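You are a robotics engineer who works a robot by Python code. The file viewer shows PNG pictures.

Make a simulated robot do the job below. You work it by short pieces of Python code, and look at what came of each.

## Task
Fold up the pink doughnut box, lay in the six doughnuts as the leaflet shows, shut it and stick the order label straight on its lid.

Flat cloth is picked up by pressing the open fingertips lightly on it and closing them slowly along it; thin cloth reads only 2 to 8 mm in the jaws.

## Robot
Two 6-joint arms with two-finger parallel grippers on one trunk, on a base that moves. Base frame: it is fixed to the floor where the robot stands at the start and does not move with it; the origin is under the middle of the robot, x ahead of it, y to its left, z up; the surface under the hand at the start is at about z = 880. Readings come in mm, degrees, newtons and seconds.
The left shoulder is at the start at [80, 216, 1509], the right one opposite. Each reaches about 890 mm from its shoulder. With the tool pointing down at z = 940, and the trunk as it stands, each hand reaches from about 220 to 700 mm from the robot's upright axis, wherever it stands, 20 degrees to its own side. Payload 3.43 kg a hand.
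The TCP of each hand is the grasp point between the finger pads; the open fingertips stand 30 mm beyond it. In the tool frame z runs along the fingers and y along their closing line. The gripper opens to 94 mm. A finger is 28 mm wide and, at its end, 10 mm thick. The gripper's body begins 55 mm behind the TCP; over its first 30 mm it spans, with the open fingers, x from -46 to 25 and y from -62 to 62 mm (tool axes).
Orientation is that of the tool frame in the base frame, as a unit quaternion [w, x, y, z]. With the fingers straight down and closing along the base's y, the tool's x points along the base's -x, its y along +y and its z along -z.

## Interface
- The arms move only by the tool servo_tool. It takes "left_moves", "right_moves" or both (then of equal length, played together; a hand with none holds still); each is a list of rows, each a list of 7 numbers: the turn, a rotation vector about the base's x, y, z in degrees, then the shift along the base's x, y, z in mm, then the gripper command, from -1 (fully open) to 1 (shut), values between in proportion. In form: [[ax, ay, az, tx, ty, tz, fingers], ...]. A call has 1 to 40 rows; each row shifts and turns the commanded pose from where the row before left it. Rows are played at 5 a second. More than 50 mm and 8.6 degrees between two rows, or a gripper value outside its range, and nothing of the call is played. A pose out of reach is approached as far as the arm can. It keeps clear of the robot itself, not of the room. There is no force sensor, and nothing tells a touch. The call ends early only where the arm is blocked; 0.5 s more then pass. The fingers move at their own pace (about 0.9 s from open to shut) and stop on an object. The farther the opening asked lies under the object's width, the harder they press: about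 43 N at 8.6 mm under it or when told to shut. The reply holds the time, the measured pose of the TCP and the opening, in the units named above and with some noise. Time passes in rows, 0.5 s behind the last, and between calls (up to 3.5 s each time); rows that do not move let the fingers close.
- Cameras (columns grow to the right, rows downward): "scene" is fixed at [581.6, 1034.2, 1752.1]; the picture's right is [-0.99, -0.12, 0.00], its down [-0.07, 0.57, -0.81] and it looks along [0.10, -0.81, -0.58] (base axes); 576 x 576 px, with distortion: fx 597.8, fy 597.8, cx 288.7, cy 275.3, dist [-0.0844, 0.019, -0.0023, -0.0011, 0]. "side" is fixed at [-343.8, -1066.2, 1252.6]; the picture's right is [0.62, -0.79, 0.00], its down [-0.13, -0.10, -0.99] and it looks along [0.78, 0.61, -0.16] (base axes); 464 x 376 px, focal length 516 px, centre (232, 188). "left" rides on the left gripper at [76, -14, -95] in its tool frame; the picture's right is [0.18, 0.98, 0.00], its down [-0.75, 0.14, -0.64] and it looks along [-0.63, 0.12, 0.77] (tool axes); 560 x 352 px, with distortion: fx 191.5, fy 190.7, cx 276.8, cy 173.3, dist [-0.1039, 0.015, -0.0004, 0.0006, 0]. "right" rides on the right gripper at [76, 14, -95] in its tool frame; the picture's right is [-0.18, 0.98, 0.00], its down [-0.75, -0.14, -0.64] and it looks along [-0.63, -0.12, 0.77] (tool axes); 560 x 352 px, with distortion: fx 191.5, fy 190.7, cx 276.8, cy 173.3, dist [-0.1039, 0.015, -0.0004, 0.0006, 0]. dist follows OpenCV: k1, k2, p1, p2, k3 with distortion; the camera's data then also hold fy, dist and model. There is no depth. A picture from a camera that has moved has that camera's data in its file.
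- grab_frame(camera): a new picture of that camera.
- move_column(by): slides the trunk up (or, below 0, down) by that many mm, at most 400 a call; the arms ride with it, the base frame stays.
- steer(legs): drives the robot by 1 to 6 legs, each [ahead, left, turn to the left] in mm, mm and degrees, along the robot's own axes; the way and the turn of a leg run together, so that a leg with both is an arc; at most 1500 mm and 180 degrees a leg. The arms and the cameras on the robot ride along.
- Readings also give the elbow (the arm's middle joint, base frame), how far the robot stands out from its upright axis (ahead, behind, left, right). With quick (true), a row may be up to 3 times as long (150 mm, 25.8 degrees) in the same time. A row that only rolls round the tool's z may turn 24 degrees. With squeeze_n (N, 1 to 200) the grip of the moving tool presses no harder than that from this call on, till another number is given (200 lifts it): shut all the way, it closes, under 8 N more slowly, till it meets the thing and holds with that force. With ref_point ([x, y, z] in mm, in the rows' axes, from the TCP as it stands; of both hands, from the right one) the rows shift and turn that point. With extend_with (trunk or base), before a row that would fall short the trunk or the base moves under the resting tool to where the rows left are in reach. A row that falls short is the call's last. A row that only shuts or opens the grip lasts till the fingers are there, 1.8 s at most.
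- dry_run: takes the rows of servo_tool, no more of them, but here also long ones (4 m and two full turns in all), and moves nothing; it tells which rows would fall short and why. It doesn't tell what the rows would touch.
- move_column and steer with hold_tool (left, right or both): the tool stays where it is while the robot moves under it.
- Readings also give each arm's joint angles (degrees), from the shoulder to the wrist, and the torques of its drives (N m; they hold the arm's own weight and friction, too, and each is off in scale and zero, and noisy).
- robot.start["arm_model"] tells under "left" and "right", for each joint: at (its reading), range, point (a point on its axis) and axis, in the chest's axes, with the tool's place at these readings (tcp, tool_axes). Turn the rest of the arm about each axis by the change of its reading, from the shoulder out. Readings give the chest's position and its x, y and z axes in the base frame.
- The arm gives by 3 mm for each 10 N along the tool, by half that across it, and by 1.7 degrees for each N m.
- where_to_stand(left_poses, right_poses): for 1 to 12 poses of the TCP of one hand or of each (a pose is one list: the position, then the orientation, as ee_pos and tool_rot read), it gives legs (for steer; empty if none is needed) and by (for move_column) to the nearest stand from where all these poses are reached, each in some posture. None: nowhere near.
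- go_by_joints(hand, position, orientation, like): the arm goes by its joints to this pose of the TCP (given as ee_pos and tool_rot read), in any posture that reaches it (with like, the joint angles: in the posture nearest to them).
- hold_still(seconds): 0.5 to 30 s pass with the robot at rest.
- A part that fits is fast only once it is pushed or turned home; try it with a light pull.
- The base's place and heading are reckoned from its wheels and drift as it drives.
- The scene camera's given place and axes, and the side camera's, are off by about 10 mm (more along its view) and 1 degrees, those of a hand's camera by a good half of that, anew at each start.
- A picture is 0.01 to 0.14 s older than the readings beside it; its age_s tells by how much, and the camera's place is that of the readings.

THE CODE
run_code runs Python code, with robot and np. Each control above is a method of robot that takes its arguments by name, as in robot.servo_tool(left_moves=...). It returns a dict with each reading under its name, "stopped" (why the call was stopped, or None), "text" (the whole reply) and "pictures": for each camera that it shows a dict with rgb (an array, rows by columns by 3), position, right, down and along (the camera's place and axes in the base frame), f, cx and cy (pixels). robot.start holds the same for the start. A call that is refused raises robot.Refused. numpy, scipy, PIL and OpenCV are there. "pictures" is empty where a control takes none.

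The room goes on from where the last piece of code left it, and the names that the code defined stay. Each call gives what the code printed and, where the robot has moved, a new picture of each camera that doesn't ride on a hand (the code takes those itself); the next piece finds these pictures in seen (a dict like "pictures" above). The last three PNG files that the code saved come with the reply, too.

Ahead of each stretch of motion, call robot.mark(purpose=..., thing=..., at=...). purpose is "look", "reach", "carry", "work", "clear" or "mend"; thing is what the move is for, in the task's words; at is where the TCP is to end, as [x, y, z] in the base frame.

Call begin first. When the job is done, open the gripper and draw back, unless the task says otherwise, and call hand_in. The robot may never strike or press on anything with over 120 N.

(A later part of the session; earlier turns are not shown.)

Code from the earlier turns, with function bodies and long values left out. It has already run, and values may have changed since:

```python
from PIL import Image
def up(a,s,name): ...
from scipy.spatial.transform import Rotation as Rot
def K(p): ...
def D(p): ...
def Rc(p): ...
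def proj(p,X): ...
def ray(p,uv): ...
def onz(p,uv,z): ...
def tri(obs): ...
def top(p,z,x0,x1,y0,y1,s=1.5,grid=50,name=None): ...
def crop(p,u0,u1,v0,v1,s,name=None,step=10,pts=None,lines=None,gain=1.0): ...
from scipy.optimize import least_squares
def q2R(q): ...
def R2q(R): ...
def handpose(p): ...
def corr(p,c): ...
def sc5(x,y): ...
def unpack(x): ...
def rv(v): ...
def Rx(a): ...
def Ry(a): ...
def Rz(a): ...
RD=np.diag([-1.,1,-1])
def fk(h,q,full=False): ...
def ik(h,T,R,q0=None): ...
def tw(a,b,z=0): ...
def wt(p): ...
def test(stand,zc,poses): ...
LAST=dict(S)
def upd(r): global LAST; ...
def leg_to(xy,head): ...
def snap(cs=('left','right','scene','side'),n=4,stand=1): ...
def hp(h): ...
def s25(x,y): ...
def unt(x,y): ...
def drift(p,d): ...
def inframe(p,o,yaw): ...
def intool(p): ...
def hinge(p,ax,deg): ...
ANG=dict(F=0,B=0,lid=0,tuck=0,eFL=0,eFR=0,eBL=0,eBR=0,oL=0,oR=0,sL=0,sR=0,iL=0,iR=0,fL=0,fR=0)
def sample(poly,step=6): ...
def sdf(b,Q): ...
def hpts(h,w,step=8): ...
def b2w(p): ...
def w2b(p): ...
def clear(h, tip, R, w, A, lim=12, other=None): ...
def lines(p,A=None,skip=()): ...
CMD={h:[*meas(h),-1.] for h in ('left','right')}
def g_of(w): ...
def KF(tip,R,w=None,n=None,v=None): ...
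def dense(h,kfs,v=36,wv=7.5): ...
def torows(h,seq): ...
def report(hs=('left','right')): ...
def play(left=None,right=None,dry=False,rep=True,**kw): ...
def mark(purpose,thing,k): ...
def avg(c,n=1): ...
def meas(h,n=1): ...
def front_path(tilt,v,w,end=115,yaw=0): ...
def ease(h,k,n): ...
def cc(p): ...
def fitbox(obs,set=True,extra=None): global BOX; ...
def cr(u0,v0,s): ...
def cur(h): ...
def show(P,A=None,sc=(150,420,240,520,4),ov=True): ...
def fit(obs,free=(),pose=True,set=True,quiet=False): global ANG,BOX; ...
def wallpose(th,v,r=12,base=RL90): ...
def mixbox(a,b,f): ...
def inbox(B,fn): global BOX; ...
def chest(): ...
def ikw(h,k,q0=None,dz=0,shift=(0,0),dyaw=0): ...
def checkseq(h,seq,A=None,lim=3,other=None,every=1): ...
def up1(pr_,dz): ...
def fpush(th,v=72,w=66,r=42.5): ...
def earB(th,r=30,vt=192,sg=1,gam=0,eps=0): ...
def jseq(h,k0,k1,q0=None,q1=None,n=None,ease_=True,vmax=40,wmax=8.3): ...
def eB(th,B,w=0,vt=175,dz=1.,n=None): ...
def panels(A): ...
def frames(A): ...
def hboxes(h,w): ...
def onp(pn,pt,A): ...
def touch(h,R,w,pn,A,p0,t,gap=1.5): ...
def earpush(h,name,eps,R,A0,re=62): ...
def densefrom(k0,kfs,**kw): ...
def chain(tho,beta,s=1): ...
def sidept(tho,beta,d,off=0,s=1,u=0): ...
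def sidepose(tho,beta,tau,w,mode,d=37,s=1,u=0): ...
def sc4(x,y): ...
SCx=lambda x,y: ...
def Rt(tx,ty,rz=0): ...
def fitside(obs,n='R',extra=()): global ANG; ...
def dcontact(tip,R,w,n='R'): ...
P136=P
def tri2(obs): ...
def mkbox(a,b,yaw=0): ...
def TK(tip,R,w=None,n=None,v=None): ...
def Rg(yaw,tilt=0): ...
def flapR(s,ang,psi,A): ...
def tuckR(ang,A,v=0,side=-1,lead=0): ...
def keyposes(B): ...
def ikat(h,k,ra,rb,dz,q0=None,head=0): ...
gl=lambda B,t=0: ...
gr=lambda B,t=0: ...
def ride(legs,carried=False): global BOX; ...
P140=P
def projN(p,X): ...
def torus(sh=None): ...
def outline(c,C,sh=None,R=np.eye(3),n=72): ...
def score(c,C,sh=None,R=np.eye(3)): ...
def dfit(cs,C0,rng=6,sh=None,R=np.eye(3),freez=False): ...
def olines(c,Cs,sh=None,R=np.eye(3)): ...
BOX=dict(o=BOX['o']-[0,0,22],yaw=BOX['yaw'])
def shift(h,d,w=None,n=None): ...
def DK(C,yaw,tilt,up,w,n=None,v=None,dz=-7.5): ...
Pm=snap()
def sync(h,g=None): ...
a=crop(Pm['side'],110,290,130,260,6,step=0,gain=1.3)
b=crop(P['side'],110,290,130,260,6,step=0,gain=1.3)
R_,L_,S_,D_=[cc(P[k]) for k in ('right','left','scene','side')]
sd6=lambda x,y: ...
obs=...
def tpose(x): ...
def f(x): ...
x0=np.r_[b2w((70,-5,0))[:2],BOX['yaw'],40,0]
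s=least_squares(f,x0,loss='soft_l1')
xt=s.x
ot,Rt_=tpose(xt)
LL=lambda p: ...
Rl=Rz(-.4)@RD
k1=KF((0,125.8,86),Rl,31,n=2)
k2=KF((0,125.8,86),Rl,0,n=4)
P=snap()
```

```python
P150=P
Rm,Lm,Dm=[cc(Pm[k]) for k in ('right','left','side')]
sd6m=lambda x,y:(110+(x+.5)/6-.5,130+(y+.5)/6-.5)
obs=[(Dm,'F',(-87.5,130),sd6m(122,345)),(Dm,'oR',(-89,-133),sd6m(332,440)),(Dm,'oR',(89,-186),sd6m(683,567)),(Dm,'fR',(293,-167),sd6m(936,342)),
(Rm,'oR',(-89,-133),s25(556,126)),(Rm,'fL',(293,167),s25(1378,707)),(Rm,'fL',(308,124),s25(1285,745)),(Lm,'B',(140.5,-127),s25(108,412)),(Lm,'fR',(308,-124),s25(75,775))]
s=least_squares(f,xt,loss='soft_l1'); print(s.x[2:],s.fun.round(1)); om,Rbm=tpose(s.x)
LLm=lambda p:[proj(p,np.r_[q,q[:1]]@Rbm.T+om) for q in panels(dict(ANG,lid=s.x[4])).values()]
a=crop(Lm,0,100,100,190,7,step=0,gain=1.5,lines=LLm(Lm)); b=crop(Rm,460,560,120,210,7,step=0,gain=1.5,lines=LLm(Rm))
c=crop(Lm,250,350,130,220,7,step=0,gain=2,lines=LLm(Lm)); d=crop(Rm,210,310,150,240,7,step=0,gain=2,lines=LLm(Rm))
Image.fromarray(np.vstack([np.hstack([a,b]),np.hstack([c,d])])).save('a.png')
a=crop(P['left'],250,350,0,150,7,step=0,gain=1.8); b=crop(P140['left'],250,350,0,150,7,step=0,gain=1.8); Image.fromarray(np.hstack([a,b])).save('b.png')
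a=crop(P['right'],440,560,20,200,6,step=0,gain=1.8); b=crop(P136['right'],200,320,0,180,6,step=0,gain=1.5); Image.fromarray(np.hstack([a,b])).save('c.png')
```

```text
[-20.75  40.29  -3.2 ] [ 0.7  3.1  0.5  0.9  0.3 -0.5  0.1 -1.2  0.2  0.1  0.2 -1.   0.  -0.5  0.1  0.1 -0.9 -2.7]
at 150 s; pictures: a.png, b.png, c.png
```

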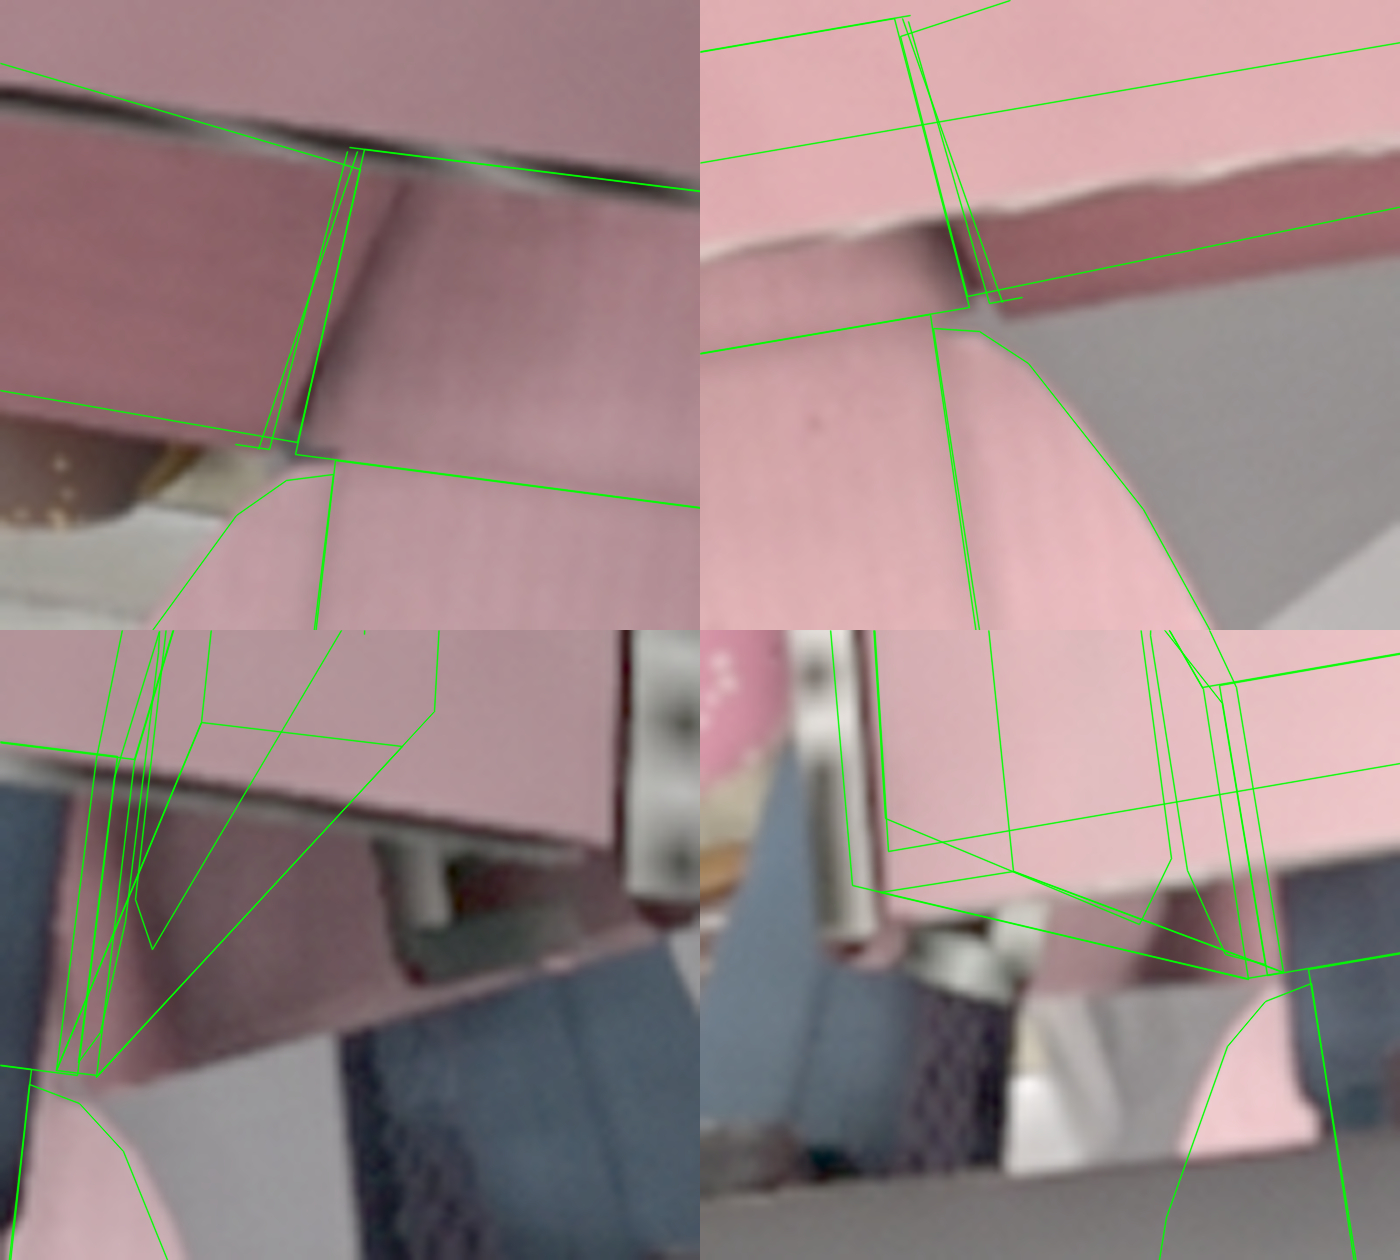

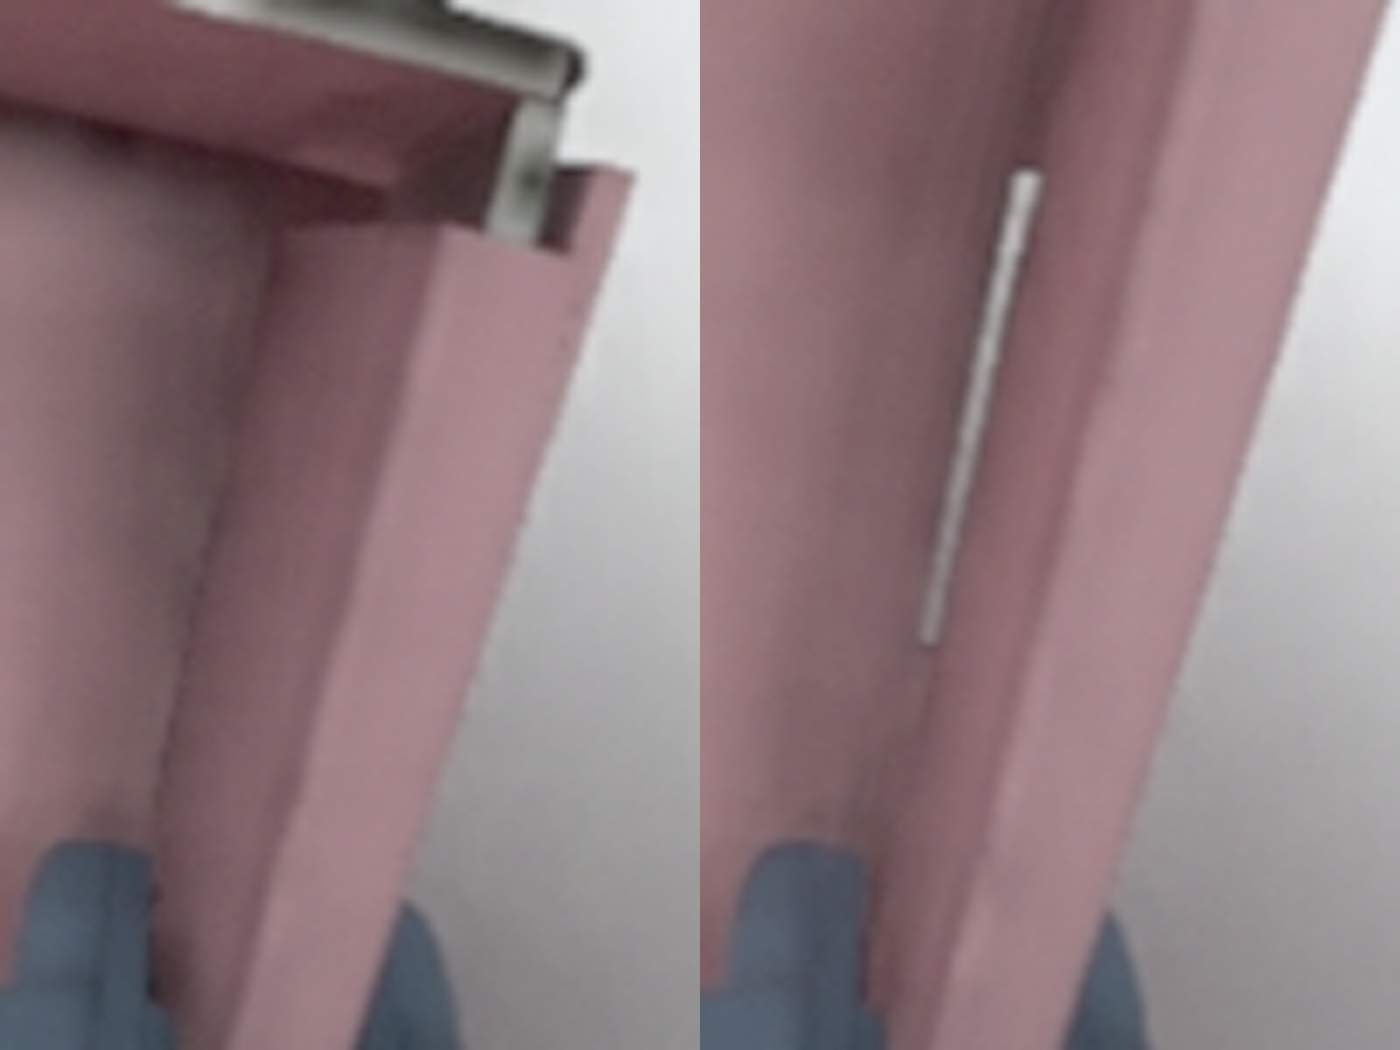

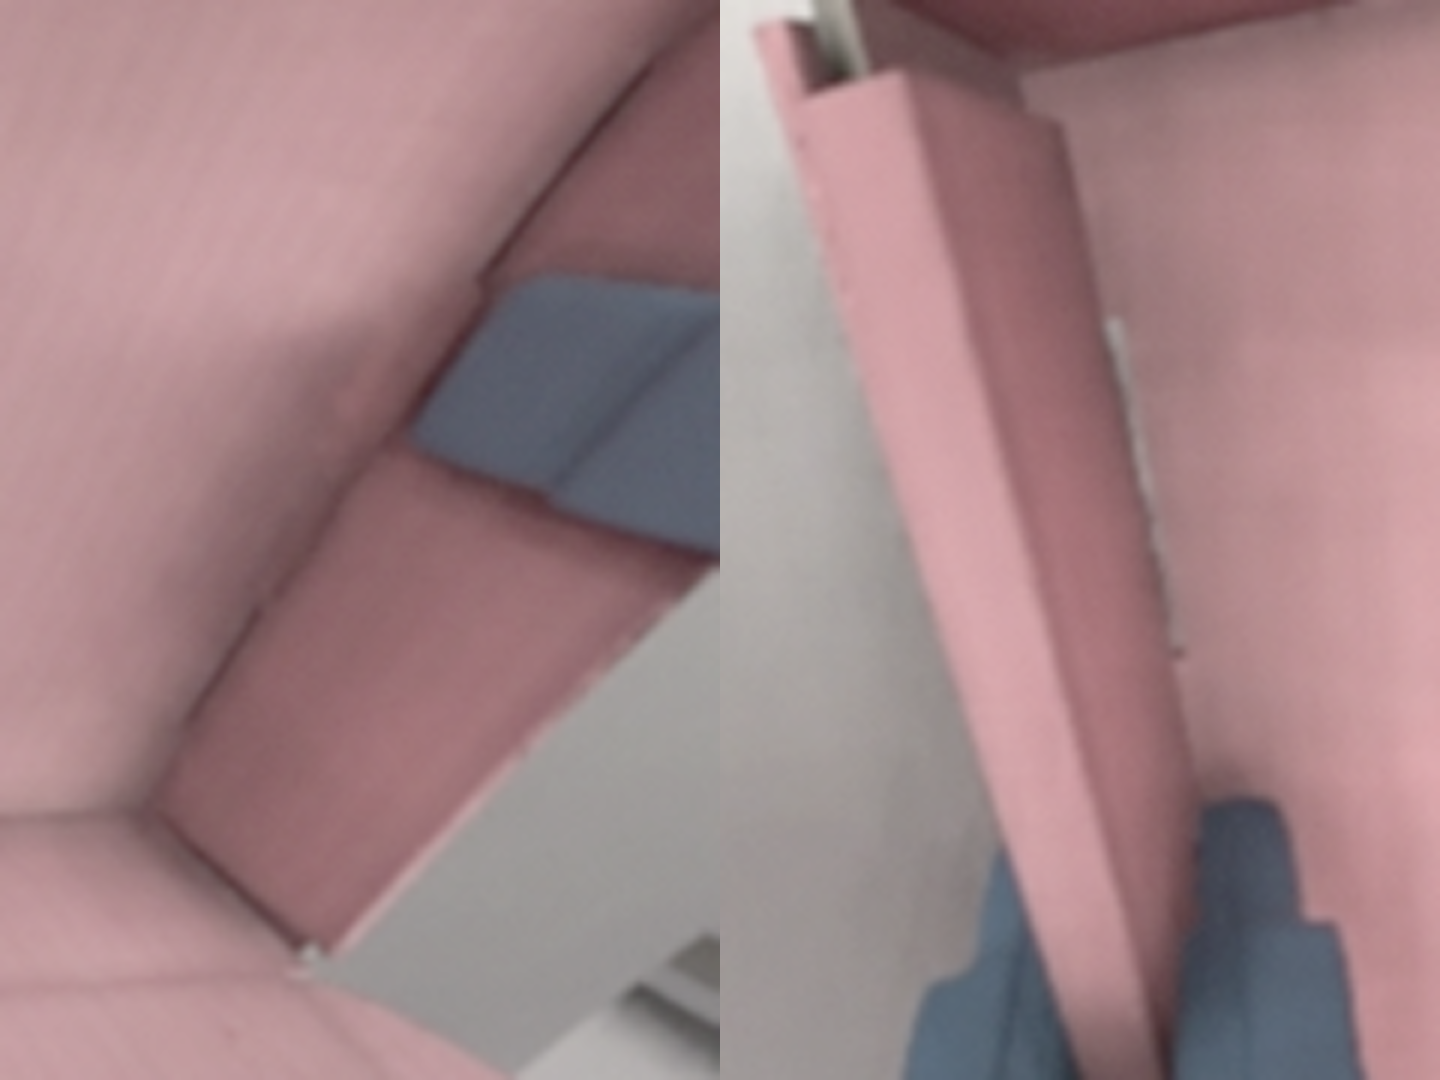

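```python
R_,L_,S_,D_=P['right'],P['left'],P['scene'],P['side']
sd7=lambda x,y:(110+(x+.5)/7-.5,130+(y+.5)/7-.5)
EIR=((-82,-243),(82,-243)); BL=((86,-130),(86,130)); FLn=((-86,-130),(-86,130))
BOX=dict(o=b2w((-16,-3,0)),yaw=BOX['yaw']); ANG.update(chain(52,110,-1),eFR=85,eBR=85)
obs=[(L_,'F',(-140,130),s25(826,22)),(L_,'oL',(-89,186),s25(843,63)),(L_,'base',FLn,s25(600,40)),(L_,'base',FLn,s25(450,17)),(L_,'base',BL,s25(200,474)),(L_,'base',BL,s25(450,516)),
(R_,'base',BL,s25(900,400)),(R_,'base',BL,s25(1100,391)),(R_,'B',(140.5,127),s25(1218,458)),(R_,'iR',EIR,s25(779,260)),(R_,'iR',EIR,s25(792,30)),(R_,'oR',(89,-186,-1),s25(644,474)),(R_,'oR',((-89,-186,-1),(89,-186,-1)),s25(590,100)),
(D_,'oR',(-89,-133),sd7(308,812)),(D_,'oR',(-89,-186),sd7(355,742)),(D_,'iR','iRF',sd7(312,662)),(D_,'oR',(89,-186),sd7(792,692)),(D_,'F',(-87.5,130),sd7(100,672))]
fitside(obs,extra=('B','F'))
for uv in ((480+0/6,130+0),): pass
cR=cc(R_); cL=cc(L_)
for x,y in ((160,800),(380,445),(485,285),(660,58),(265,605)): print('left foot (right cam)',w2b(onz(cR,(440+(x+.5)/6-.5,20+(y+.5)/6-.5),881+1.5)).round(1))
for x,y in ((272,232),(205,580),(160,800)): print('left foot (left cam)',w2b(onz(cL,(250+(x+.5)/7-.5,(y+.5)/7-.5),881+1.5)).round(1))
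report(); show(P,ANG,sc=(190,400,160,380,5))
```

```text
box table frame [ 169.97 -375.11] -0.45 {'oR': 44.3, 'sR': 62.0, 'B': 76.3, 'F': 84.0} sd [0.8 0.4 0.3 1.  3.4 1.9 0.4]
box table frame [ 169.97 -375.11] -0.45 {'oR': 44.6, 'sR': 58.7, 'B': 76.3, 'F': 84.0} sd [0.8 0.4 0.3 1.  3.5 1.9 0.4]
box table frame [ 169.97 -375.11] -0.45 {'oR': 44.6, 'sR': 58.6, 'B': 76.3, 'F': 84.0} sd [0.8 0.4 0.3 1.  3.5 1.9 0.4]
  res [ 0.3  0.1 -1.1  0.4  0.7  1.2 -0.8 -1.   2.2  2.2  0.3  0.4 -0.2 -0.1  1.5 -5.4  2.4  1.7  2.6 -0.3  1.8  1.2  0.3  0.4 -0.2  1.4  1.7]
theta 44.6 beta 117.2 [array([-169.9,   38.4]), array([-168.1,   43.7]), array([-120.9,   58.6])]
left foot (right cam) [ 86.7 128.1   1.5]
left foot (right cam) [ -0.5 124.5   1.5]
left foot (right cam) [-29.5 123.4   1.5]
left foot (right cam) [-60.9 122.5   1.5]
left foot (right cam) [ 34.5 121.6   1.5]
left foot (left cam) [-82.4 121.1   1.5]
left foot (left cam) [-54.9 121.4   1.5]
left foot (left cam) [-33.7 121.2   1.5]
left tip(box) [-20.64 129.04  13.13] meas-cmd [ 1.15 -0.07  4.13] rot [-0.53 -0.34 -0.3 ] w 14.8 q [ -2.   6.  87.   1. -93.   1.]
right tip(box) [  16.06 -151.7    75.25] meas-cmd [ 0.17 -1.25  0.59] rot [ 0.12 -0.14  0.15] w 53.5 q [ -17.   13.   89.    1. -100.   10.]
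at 150 s; pictures: a.png, b.png, c.png
```

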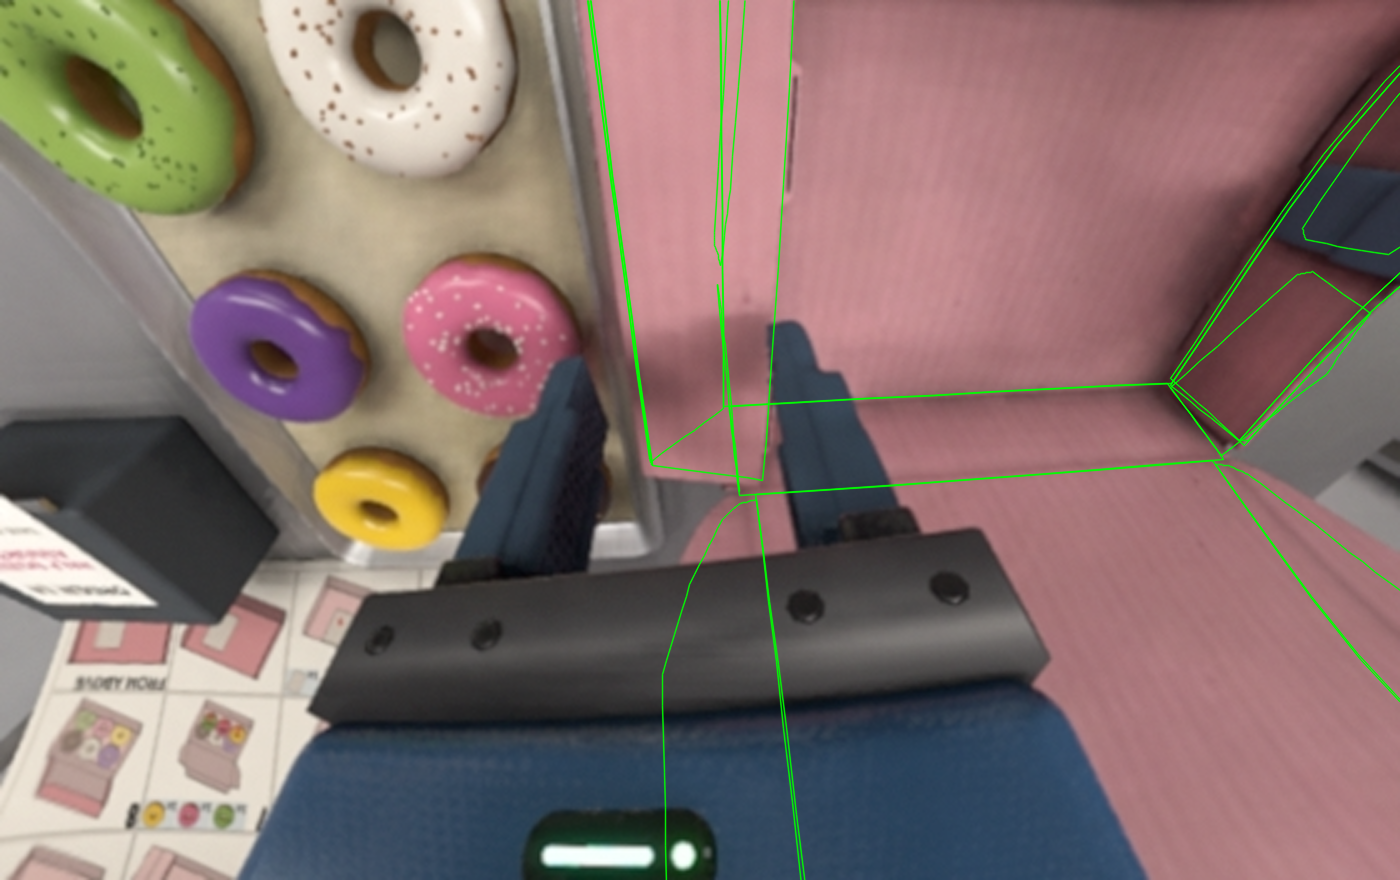

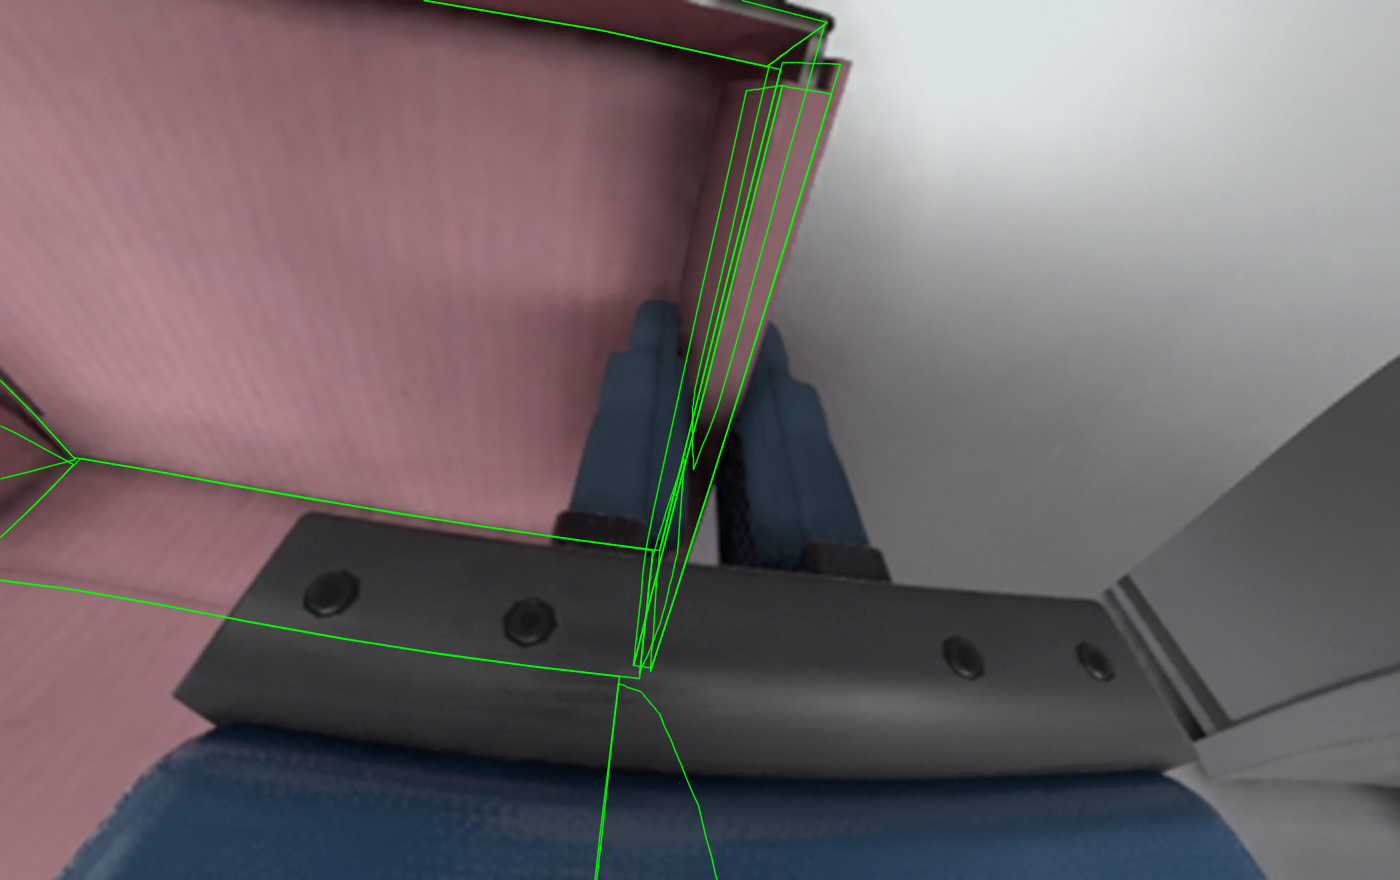

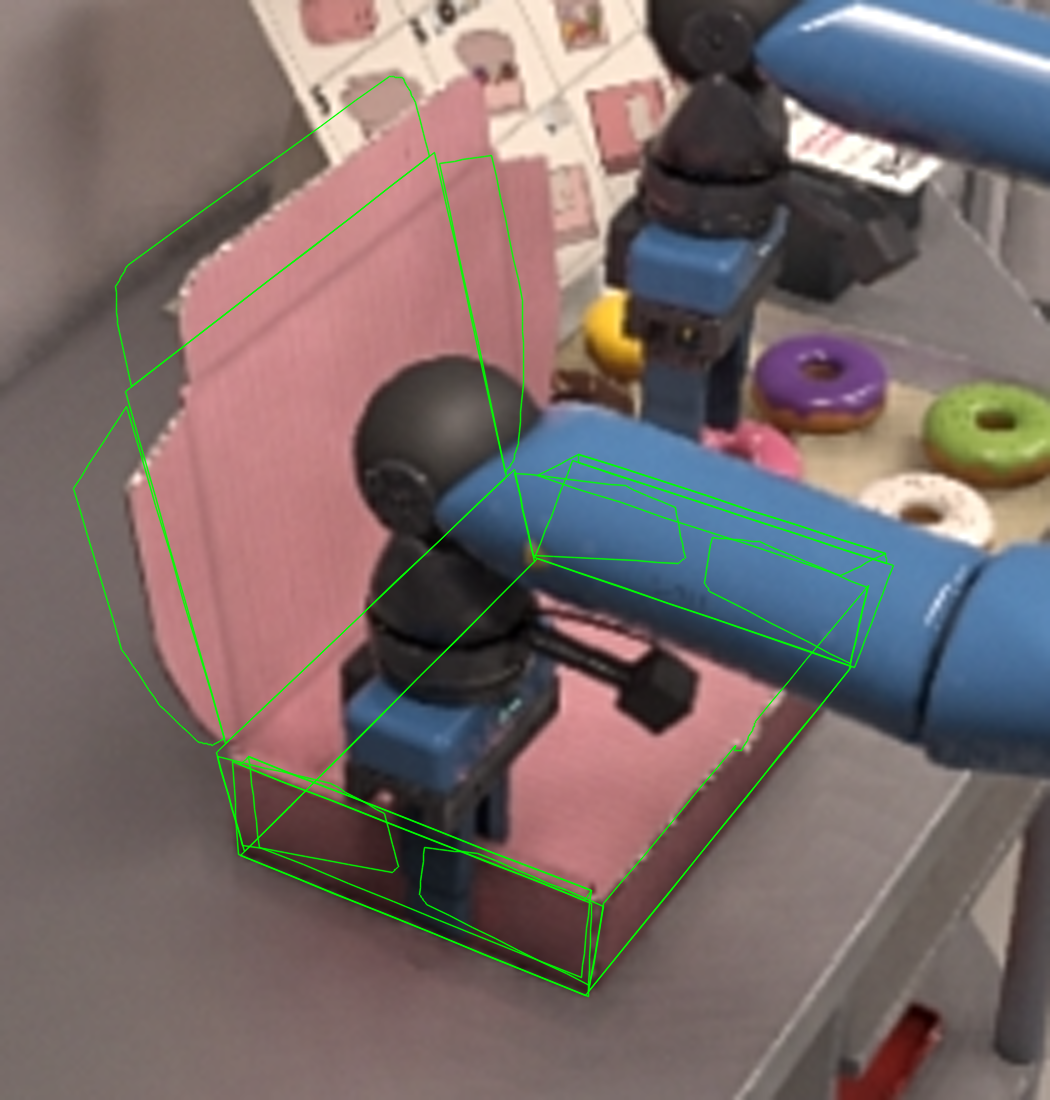

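```python
ANG.update(B=83.5,F=84)
k1=KF((-21.5,134.3,11),Rx(7)@RD,0,n=4); k2=KF((-21.5,135,-12),Rx(7)@RD,0,n=5)
mark('mend','left side wall of the box',k2)
play(left=[k1],squeeze_n=200); Pa=snap()
play(left=[k2]); P=snap()
def wallviews(Ps,name='a.png'):
    Image.fromarray(np.hstack([crop(p['left'],260,350,0,150,7,step=0,gain=1.8) for p in Ps])).save(name)
wallviews([Pa,P]); Image.fromarray(np.hstack([crop(p['right'],440,560,20,200,6,step=0,gain=1.8) for p in (Pa,P)])).save('b.png')
```

```text
t 151.1 chest z 1506.0
left tip(box) [-22.15 132.89  12.34] meas-cmd [-0.62 -0.44  1.45] rot [-1.85  0.09 -0.29] w 13.6 q [ -5.   6.  87.  -5. -93.   3.]
right tip(box) [  15.51 -150.94   74.32] meas-cmd [-0.31 -0.45 -0.34] rot [0.05 0.03 0.09] w 53.5 q [ -17.   13.   89.    1. -100.   10.]
t 152.4 chest z 1506.2
left tip(box) [-19.96 133.62  12.3 ] meas-cmd [ 1.2  -0.54 24.39] rot [-1.61 -0.61 -0.36] w 14.2 q [ -5.   7.  85.  -5. -92.   3.]
right tip(box) [  10.61 -151.55   77.02] meas-cmd [-5.38 -1.08  2.35] rot [ 0.09 -0.33  0.14] w 53.5 q [ -17.   13.   89.    1. -100.   10.]
at 152 s; pictures: scene, side, a.png, b.png
```

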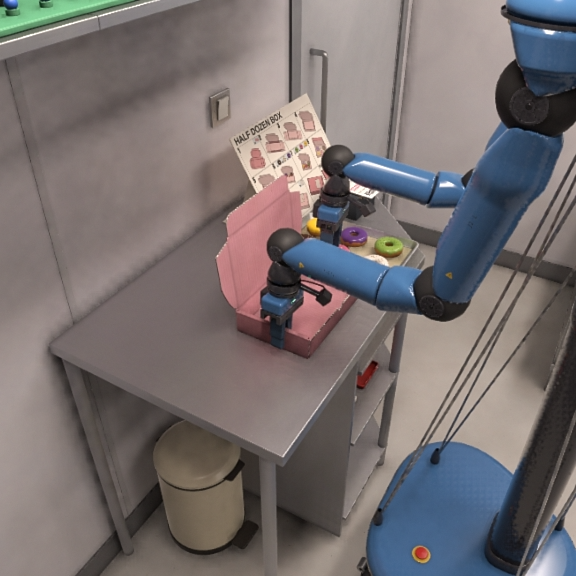

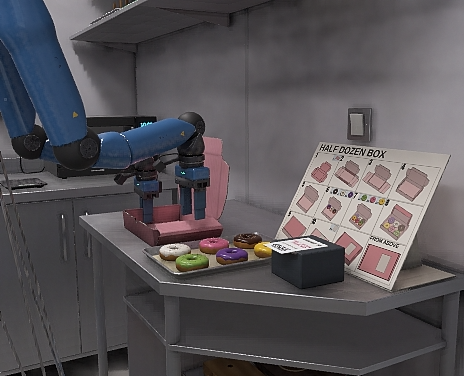

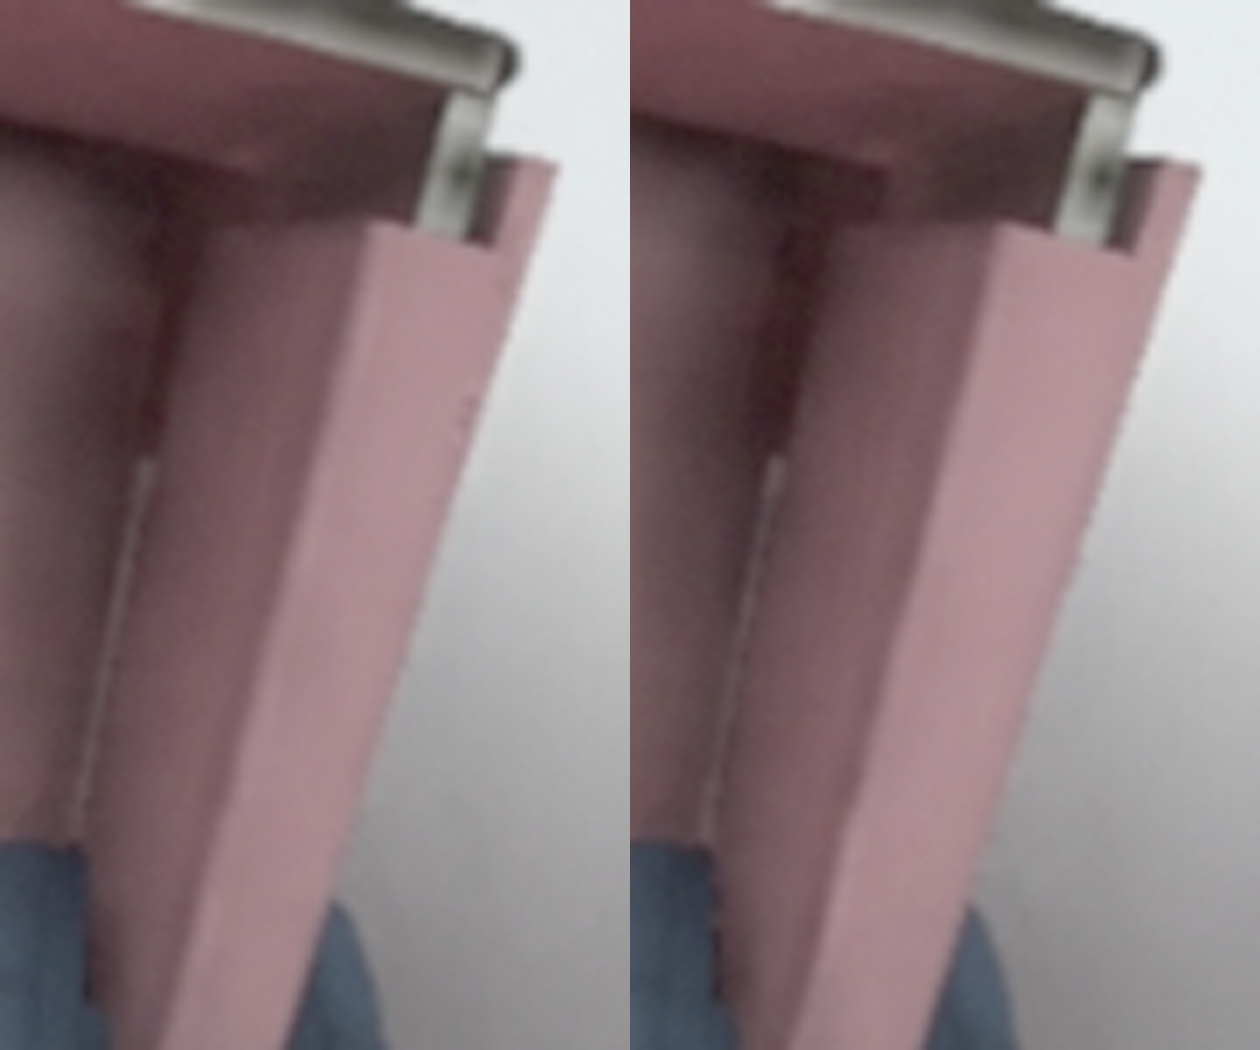

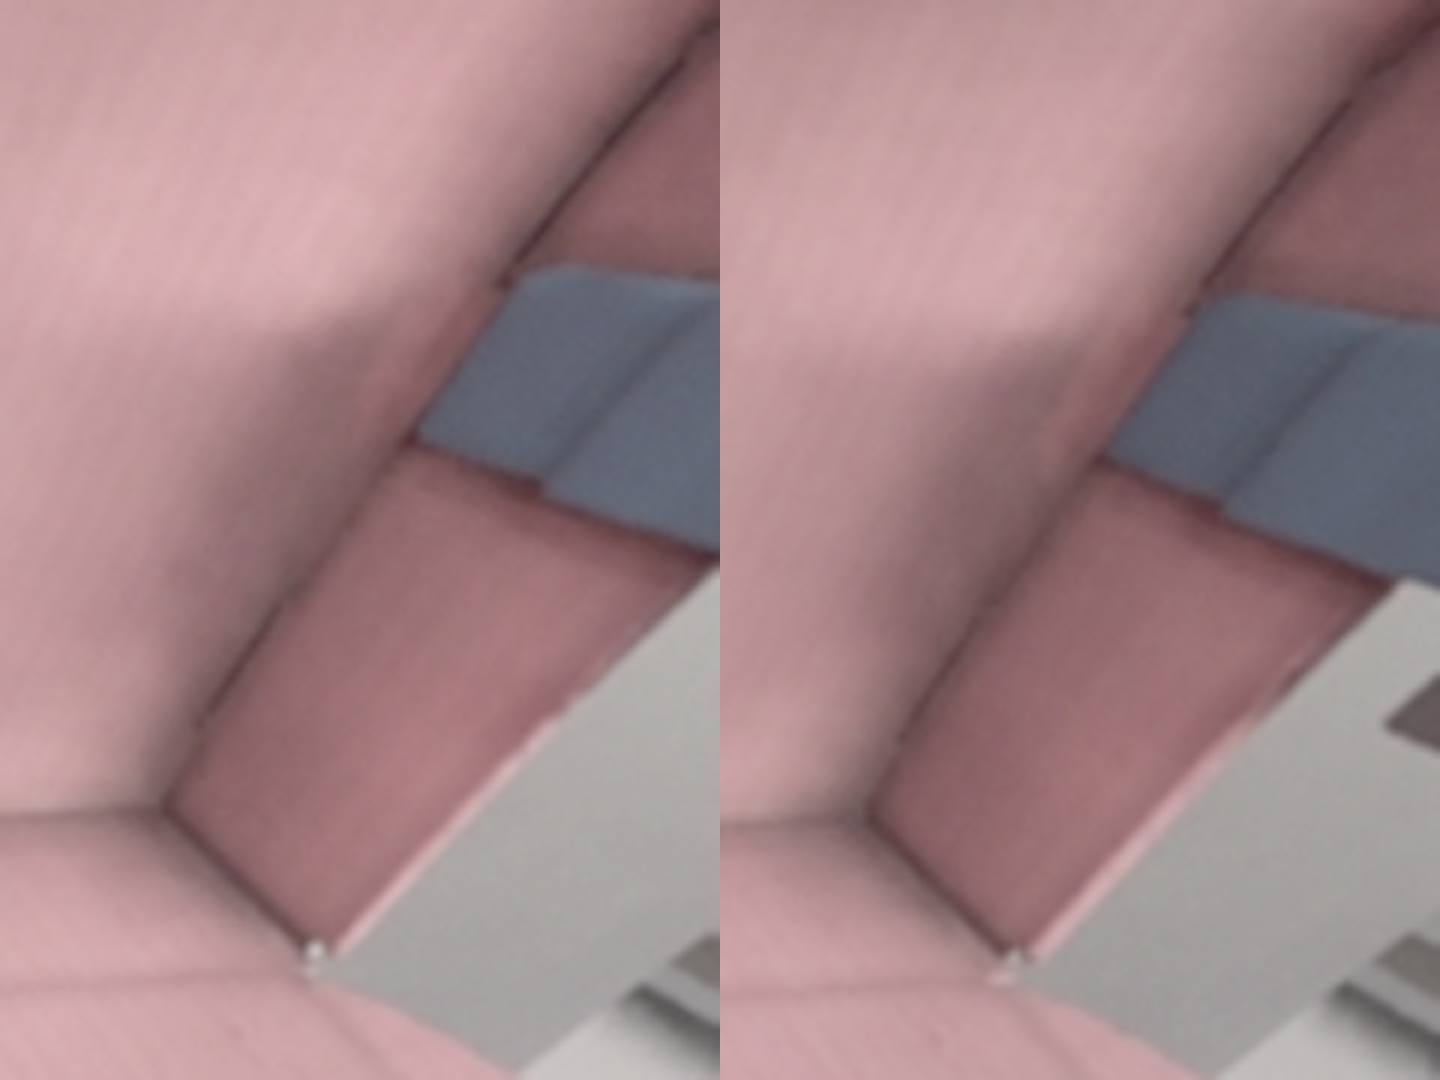

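```python
def onplane(p,uv,z): return w2b(onz(cc(p),uv,881+z))
c7=lambda u0,x,y:(u0+(x+.5)/7-.5,(y+.5)/7-.5)
for nm,p,u0,pts in (('t150',P150['left'],250,{'foot':[(272,232),(205,580),(160,800)],'wallcorner(z0)':[(390,188)],'top':[(578,50),(632,175),(440,225)]}),('now',P['left'],260,{'slot':[(138,460),(75,820)],'foot':[(205,232),(158,460),(92,820)],'wallcorner(z0)':[(255,175)],'top':[(515,50),(568,170),(370,222)]})):
    for k,v in pts.items(): print(nm,k,[onplane(p,c7(u0,*q),54.5 if k=='top' else 1.5)[:2].round(1) for q in v])
Image.fromarray(np.hstack([crop(p['left'],255,305,50,140,12,step=0,gain=2.2) for p in (P150,P)])).save('a.png')
print(LAST['left_joint torques'])
```

```text
t150 foot [array([-82.4, 121.1]), array([-54.9, 121.4]), array([-33.7, 121.2])]
t150 wallcorner(z0) [array([-87.2, 129.4])]
t150 top [array([-93.4, 130. ]), array([-89.4, 133.9]), array([-85.6, 126.1])]
now slot [array([-64.4, 125.6]), array([-31.4, 125.9])]
now foot [array([-81.8, 127.5]), array([-64.7, 127.3]), array([-31.7, 127.6])]
now wallcorner(z0) [array([-86.3, 130.4])]
now top [array([-92.8, 130.8]), array([-89.1, 134.7]), array([-85.2, 126.5])]
[-2.27, -5.08, -0.92, -11.46, 0.86, 1.6, -0.03]
at 152 s; pictures: a.png
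```

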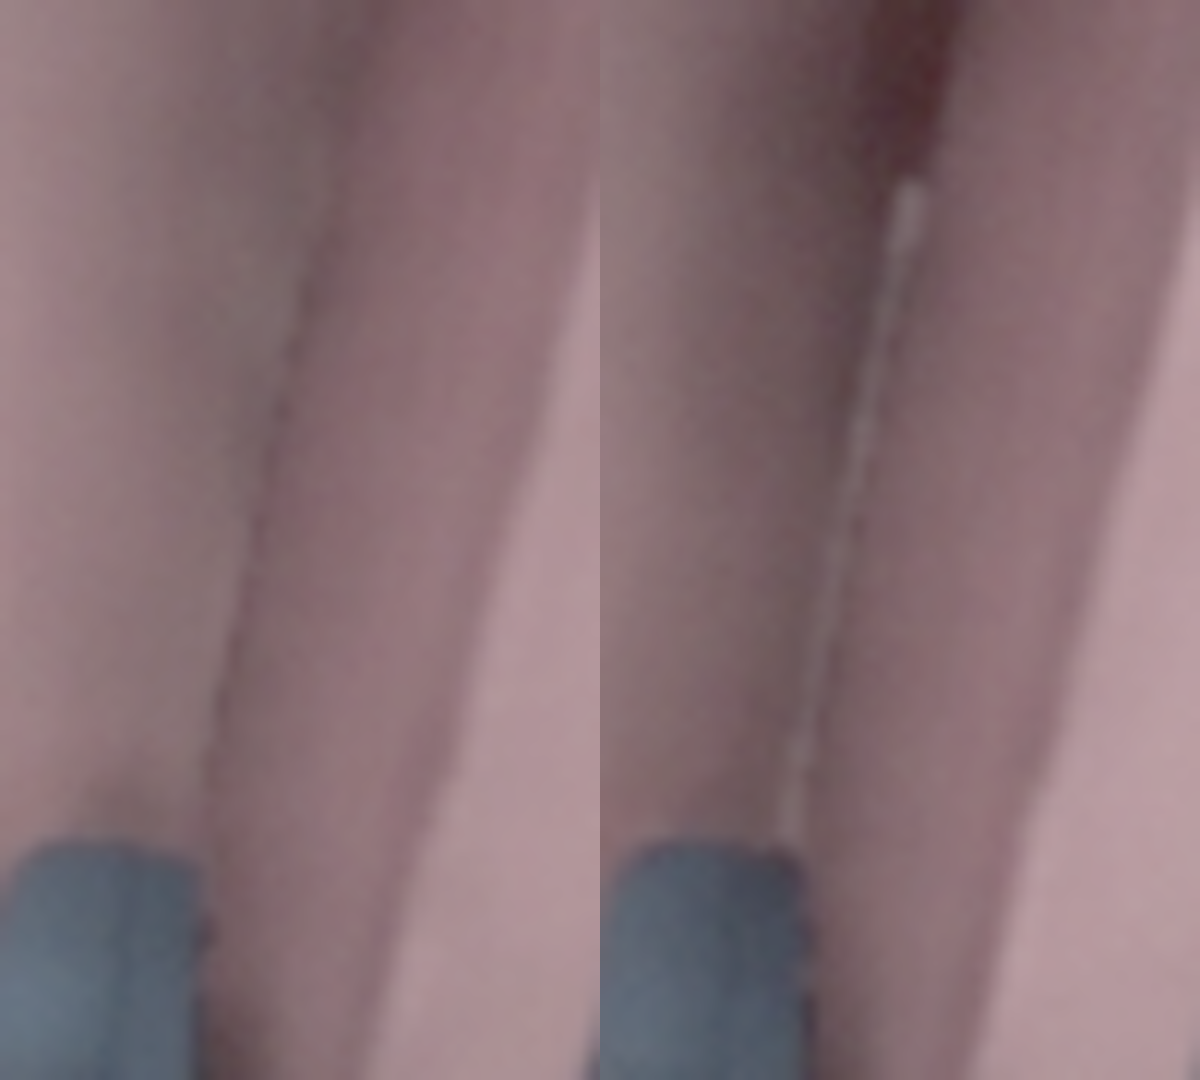

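```python
k=KF((-21.5,135,-6),Rx(7)@RD,0,n=4)
play(left=[k],squeeze_n=11); Pa=snap()
k=KF((-21.5,134,2),Rx(7)@RD,34,n=4)
play(left=[k]); P=snap()
wallviews([Pa,P]); Image.fromarray(np.hstack([crop(p['right'],440,560,20,200,6,step=0,gain=1.8) for p in (Pa,P)])).save('b.png')
```

```text
t 153.4 chest z 1505.2
left tip(box) [-20.9  132.79   3.44] meas-cmd [ 0.44 -1.63  9.51] rot [-1.12 -0.26 -0.39] w 15.4 q [ -5.   6.  84.  -6. -91.   4.]
right tip(box) [  14.31 -151.12   77.12] meas-cmd [-1.57 -0.67  2.46] rot [ 0.13 -0.12  0.07] w 53.5 q [ -17.   13.   89.    1. -100.   10.]
t 154.7 chest z 1506.4
left tip(box) [-21.37 134.82   4.54] meas-cmd [0.17 1.   2.56] rot [-0.34  0.1  -0.17] w 34.2 q [ -5.   6.  85.  -6. -92.   4.]
right tip(box) [  15.32 -149.99   75.44] meas-cmd [-0.46  0.44  0.78] rot [0.15 0.09 0.17] w 53.5 q [ -17.   13.   89.    1. -100.   10.]
at 155 s; pictures: scene, side, a.png, b.png
```

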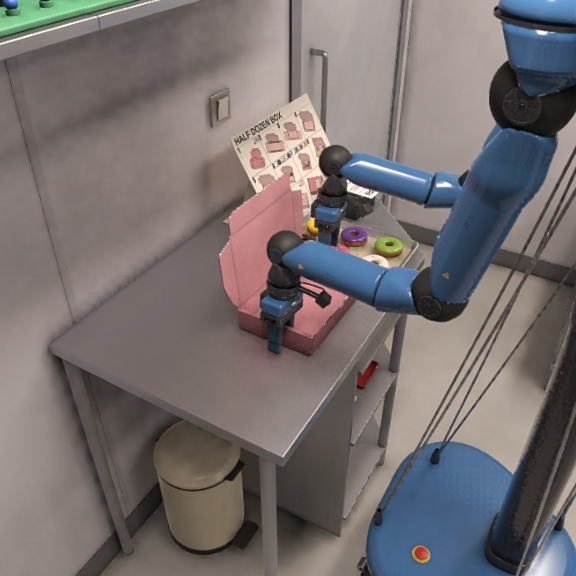

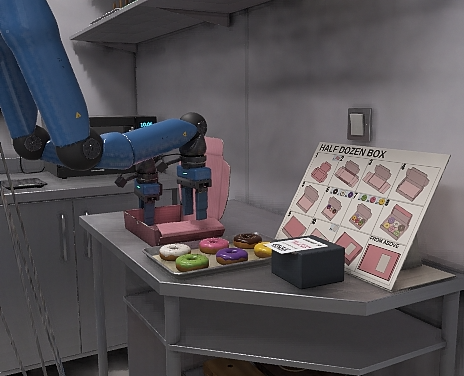

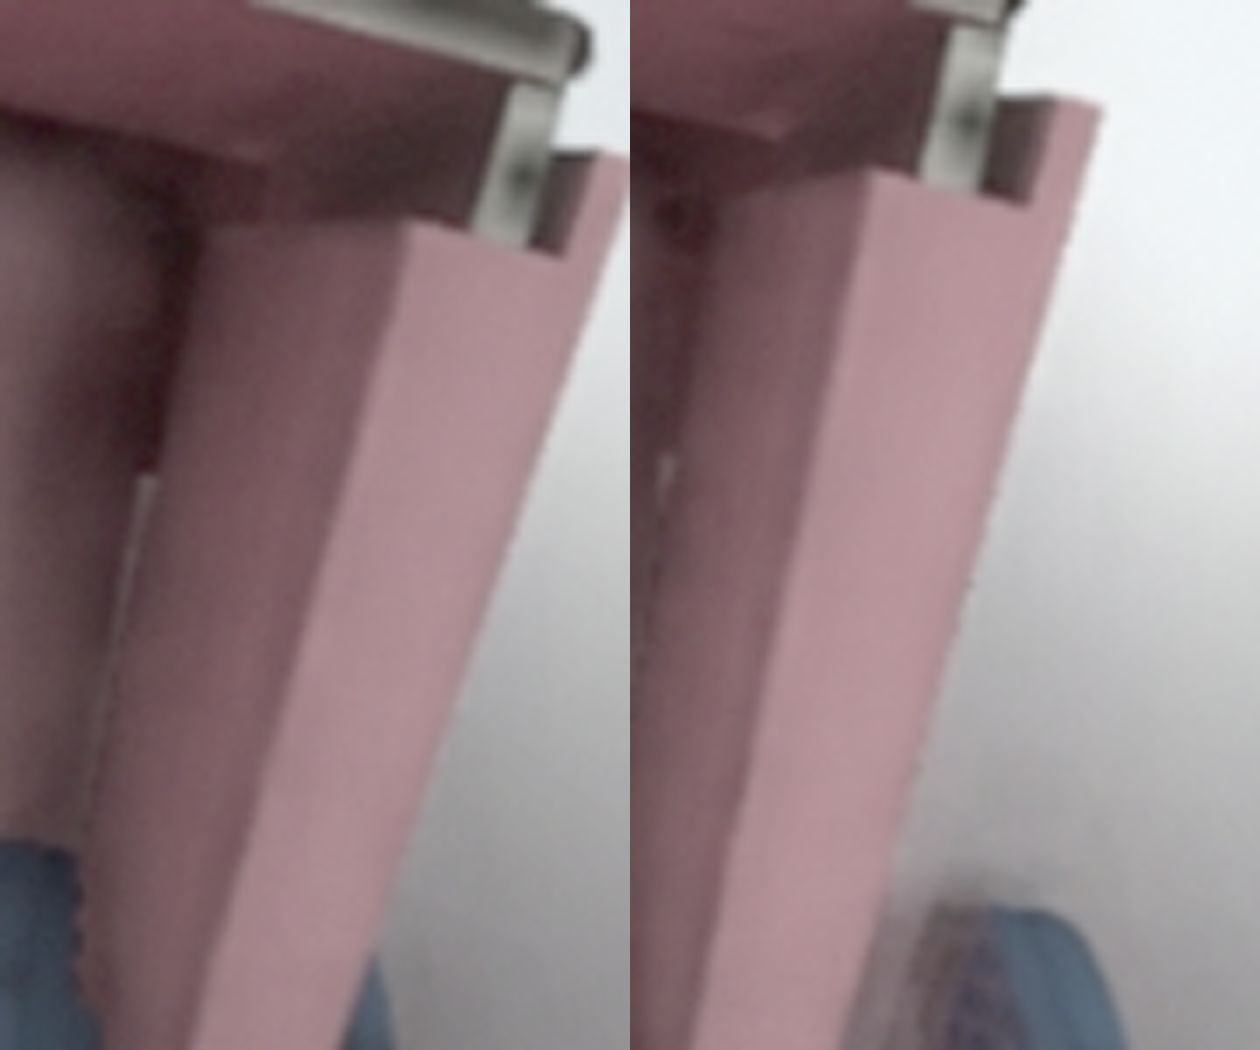

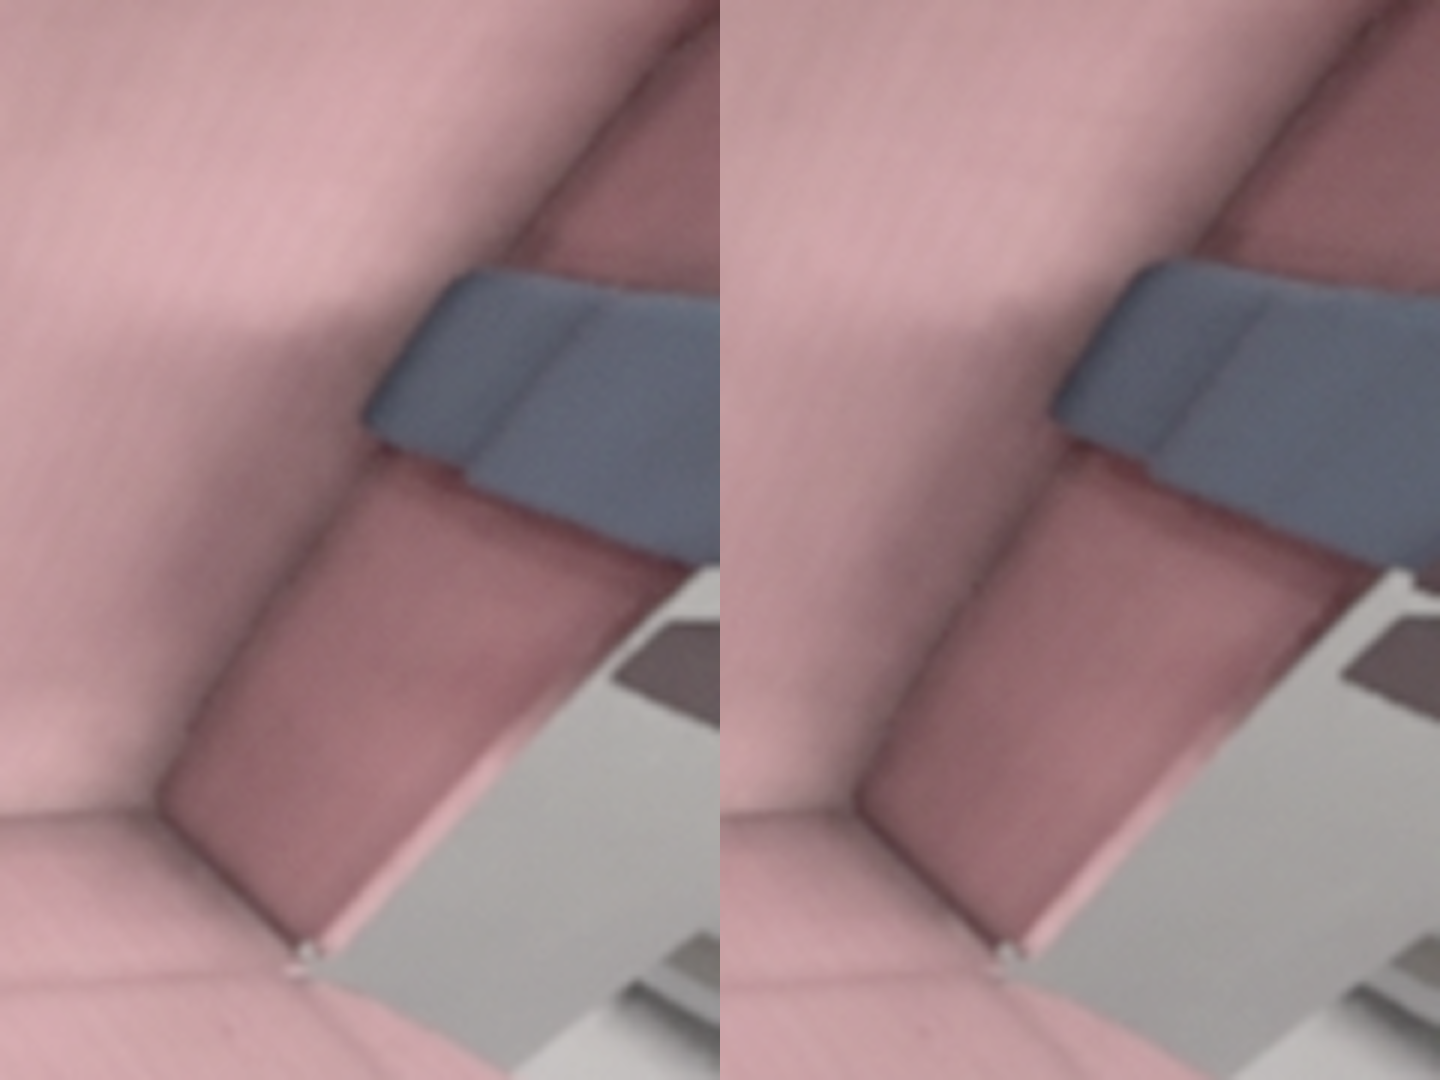

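```python
k=KF((-21.5,132,9),Rx(6)@RD,34,n=1); k2=KF((-21.5,123,11),Rx(2)@RD,34,n=2)
play(left=[k,k2]); P=snap()
crop(P['left'],0,560,0,352,2.5,'a.png',step=0,gain=1.4); crop(P['right'],440,560,20,200,6,'b.png',step=0,gain=1.8)
```

```text
t 155.7 chest z 1506.5
left tip(box) [-21.99 121.93  10.94] meas-cmd [-0.3  -0.98 -0.06] rot [-0.17  0.36 -0.14] w 34.6 q [ -4.   6.  86.  -2. -93.   3.]
right tip(box) [  15.37 -150.18   75.22] meas-cmd [-0.4   0.26  0.56] rot [0.15 0.1  0.16] w 53.5 q [ -17.   13.   89.    1. -100.   10.]
at 156 s; pictures: scene, side, a.png, b.png
```

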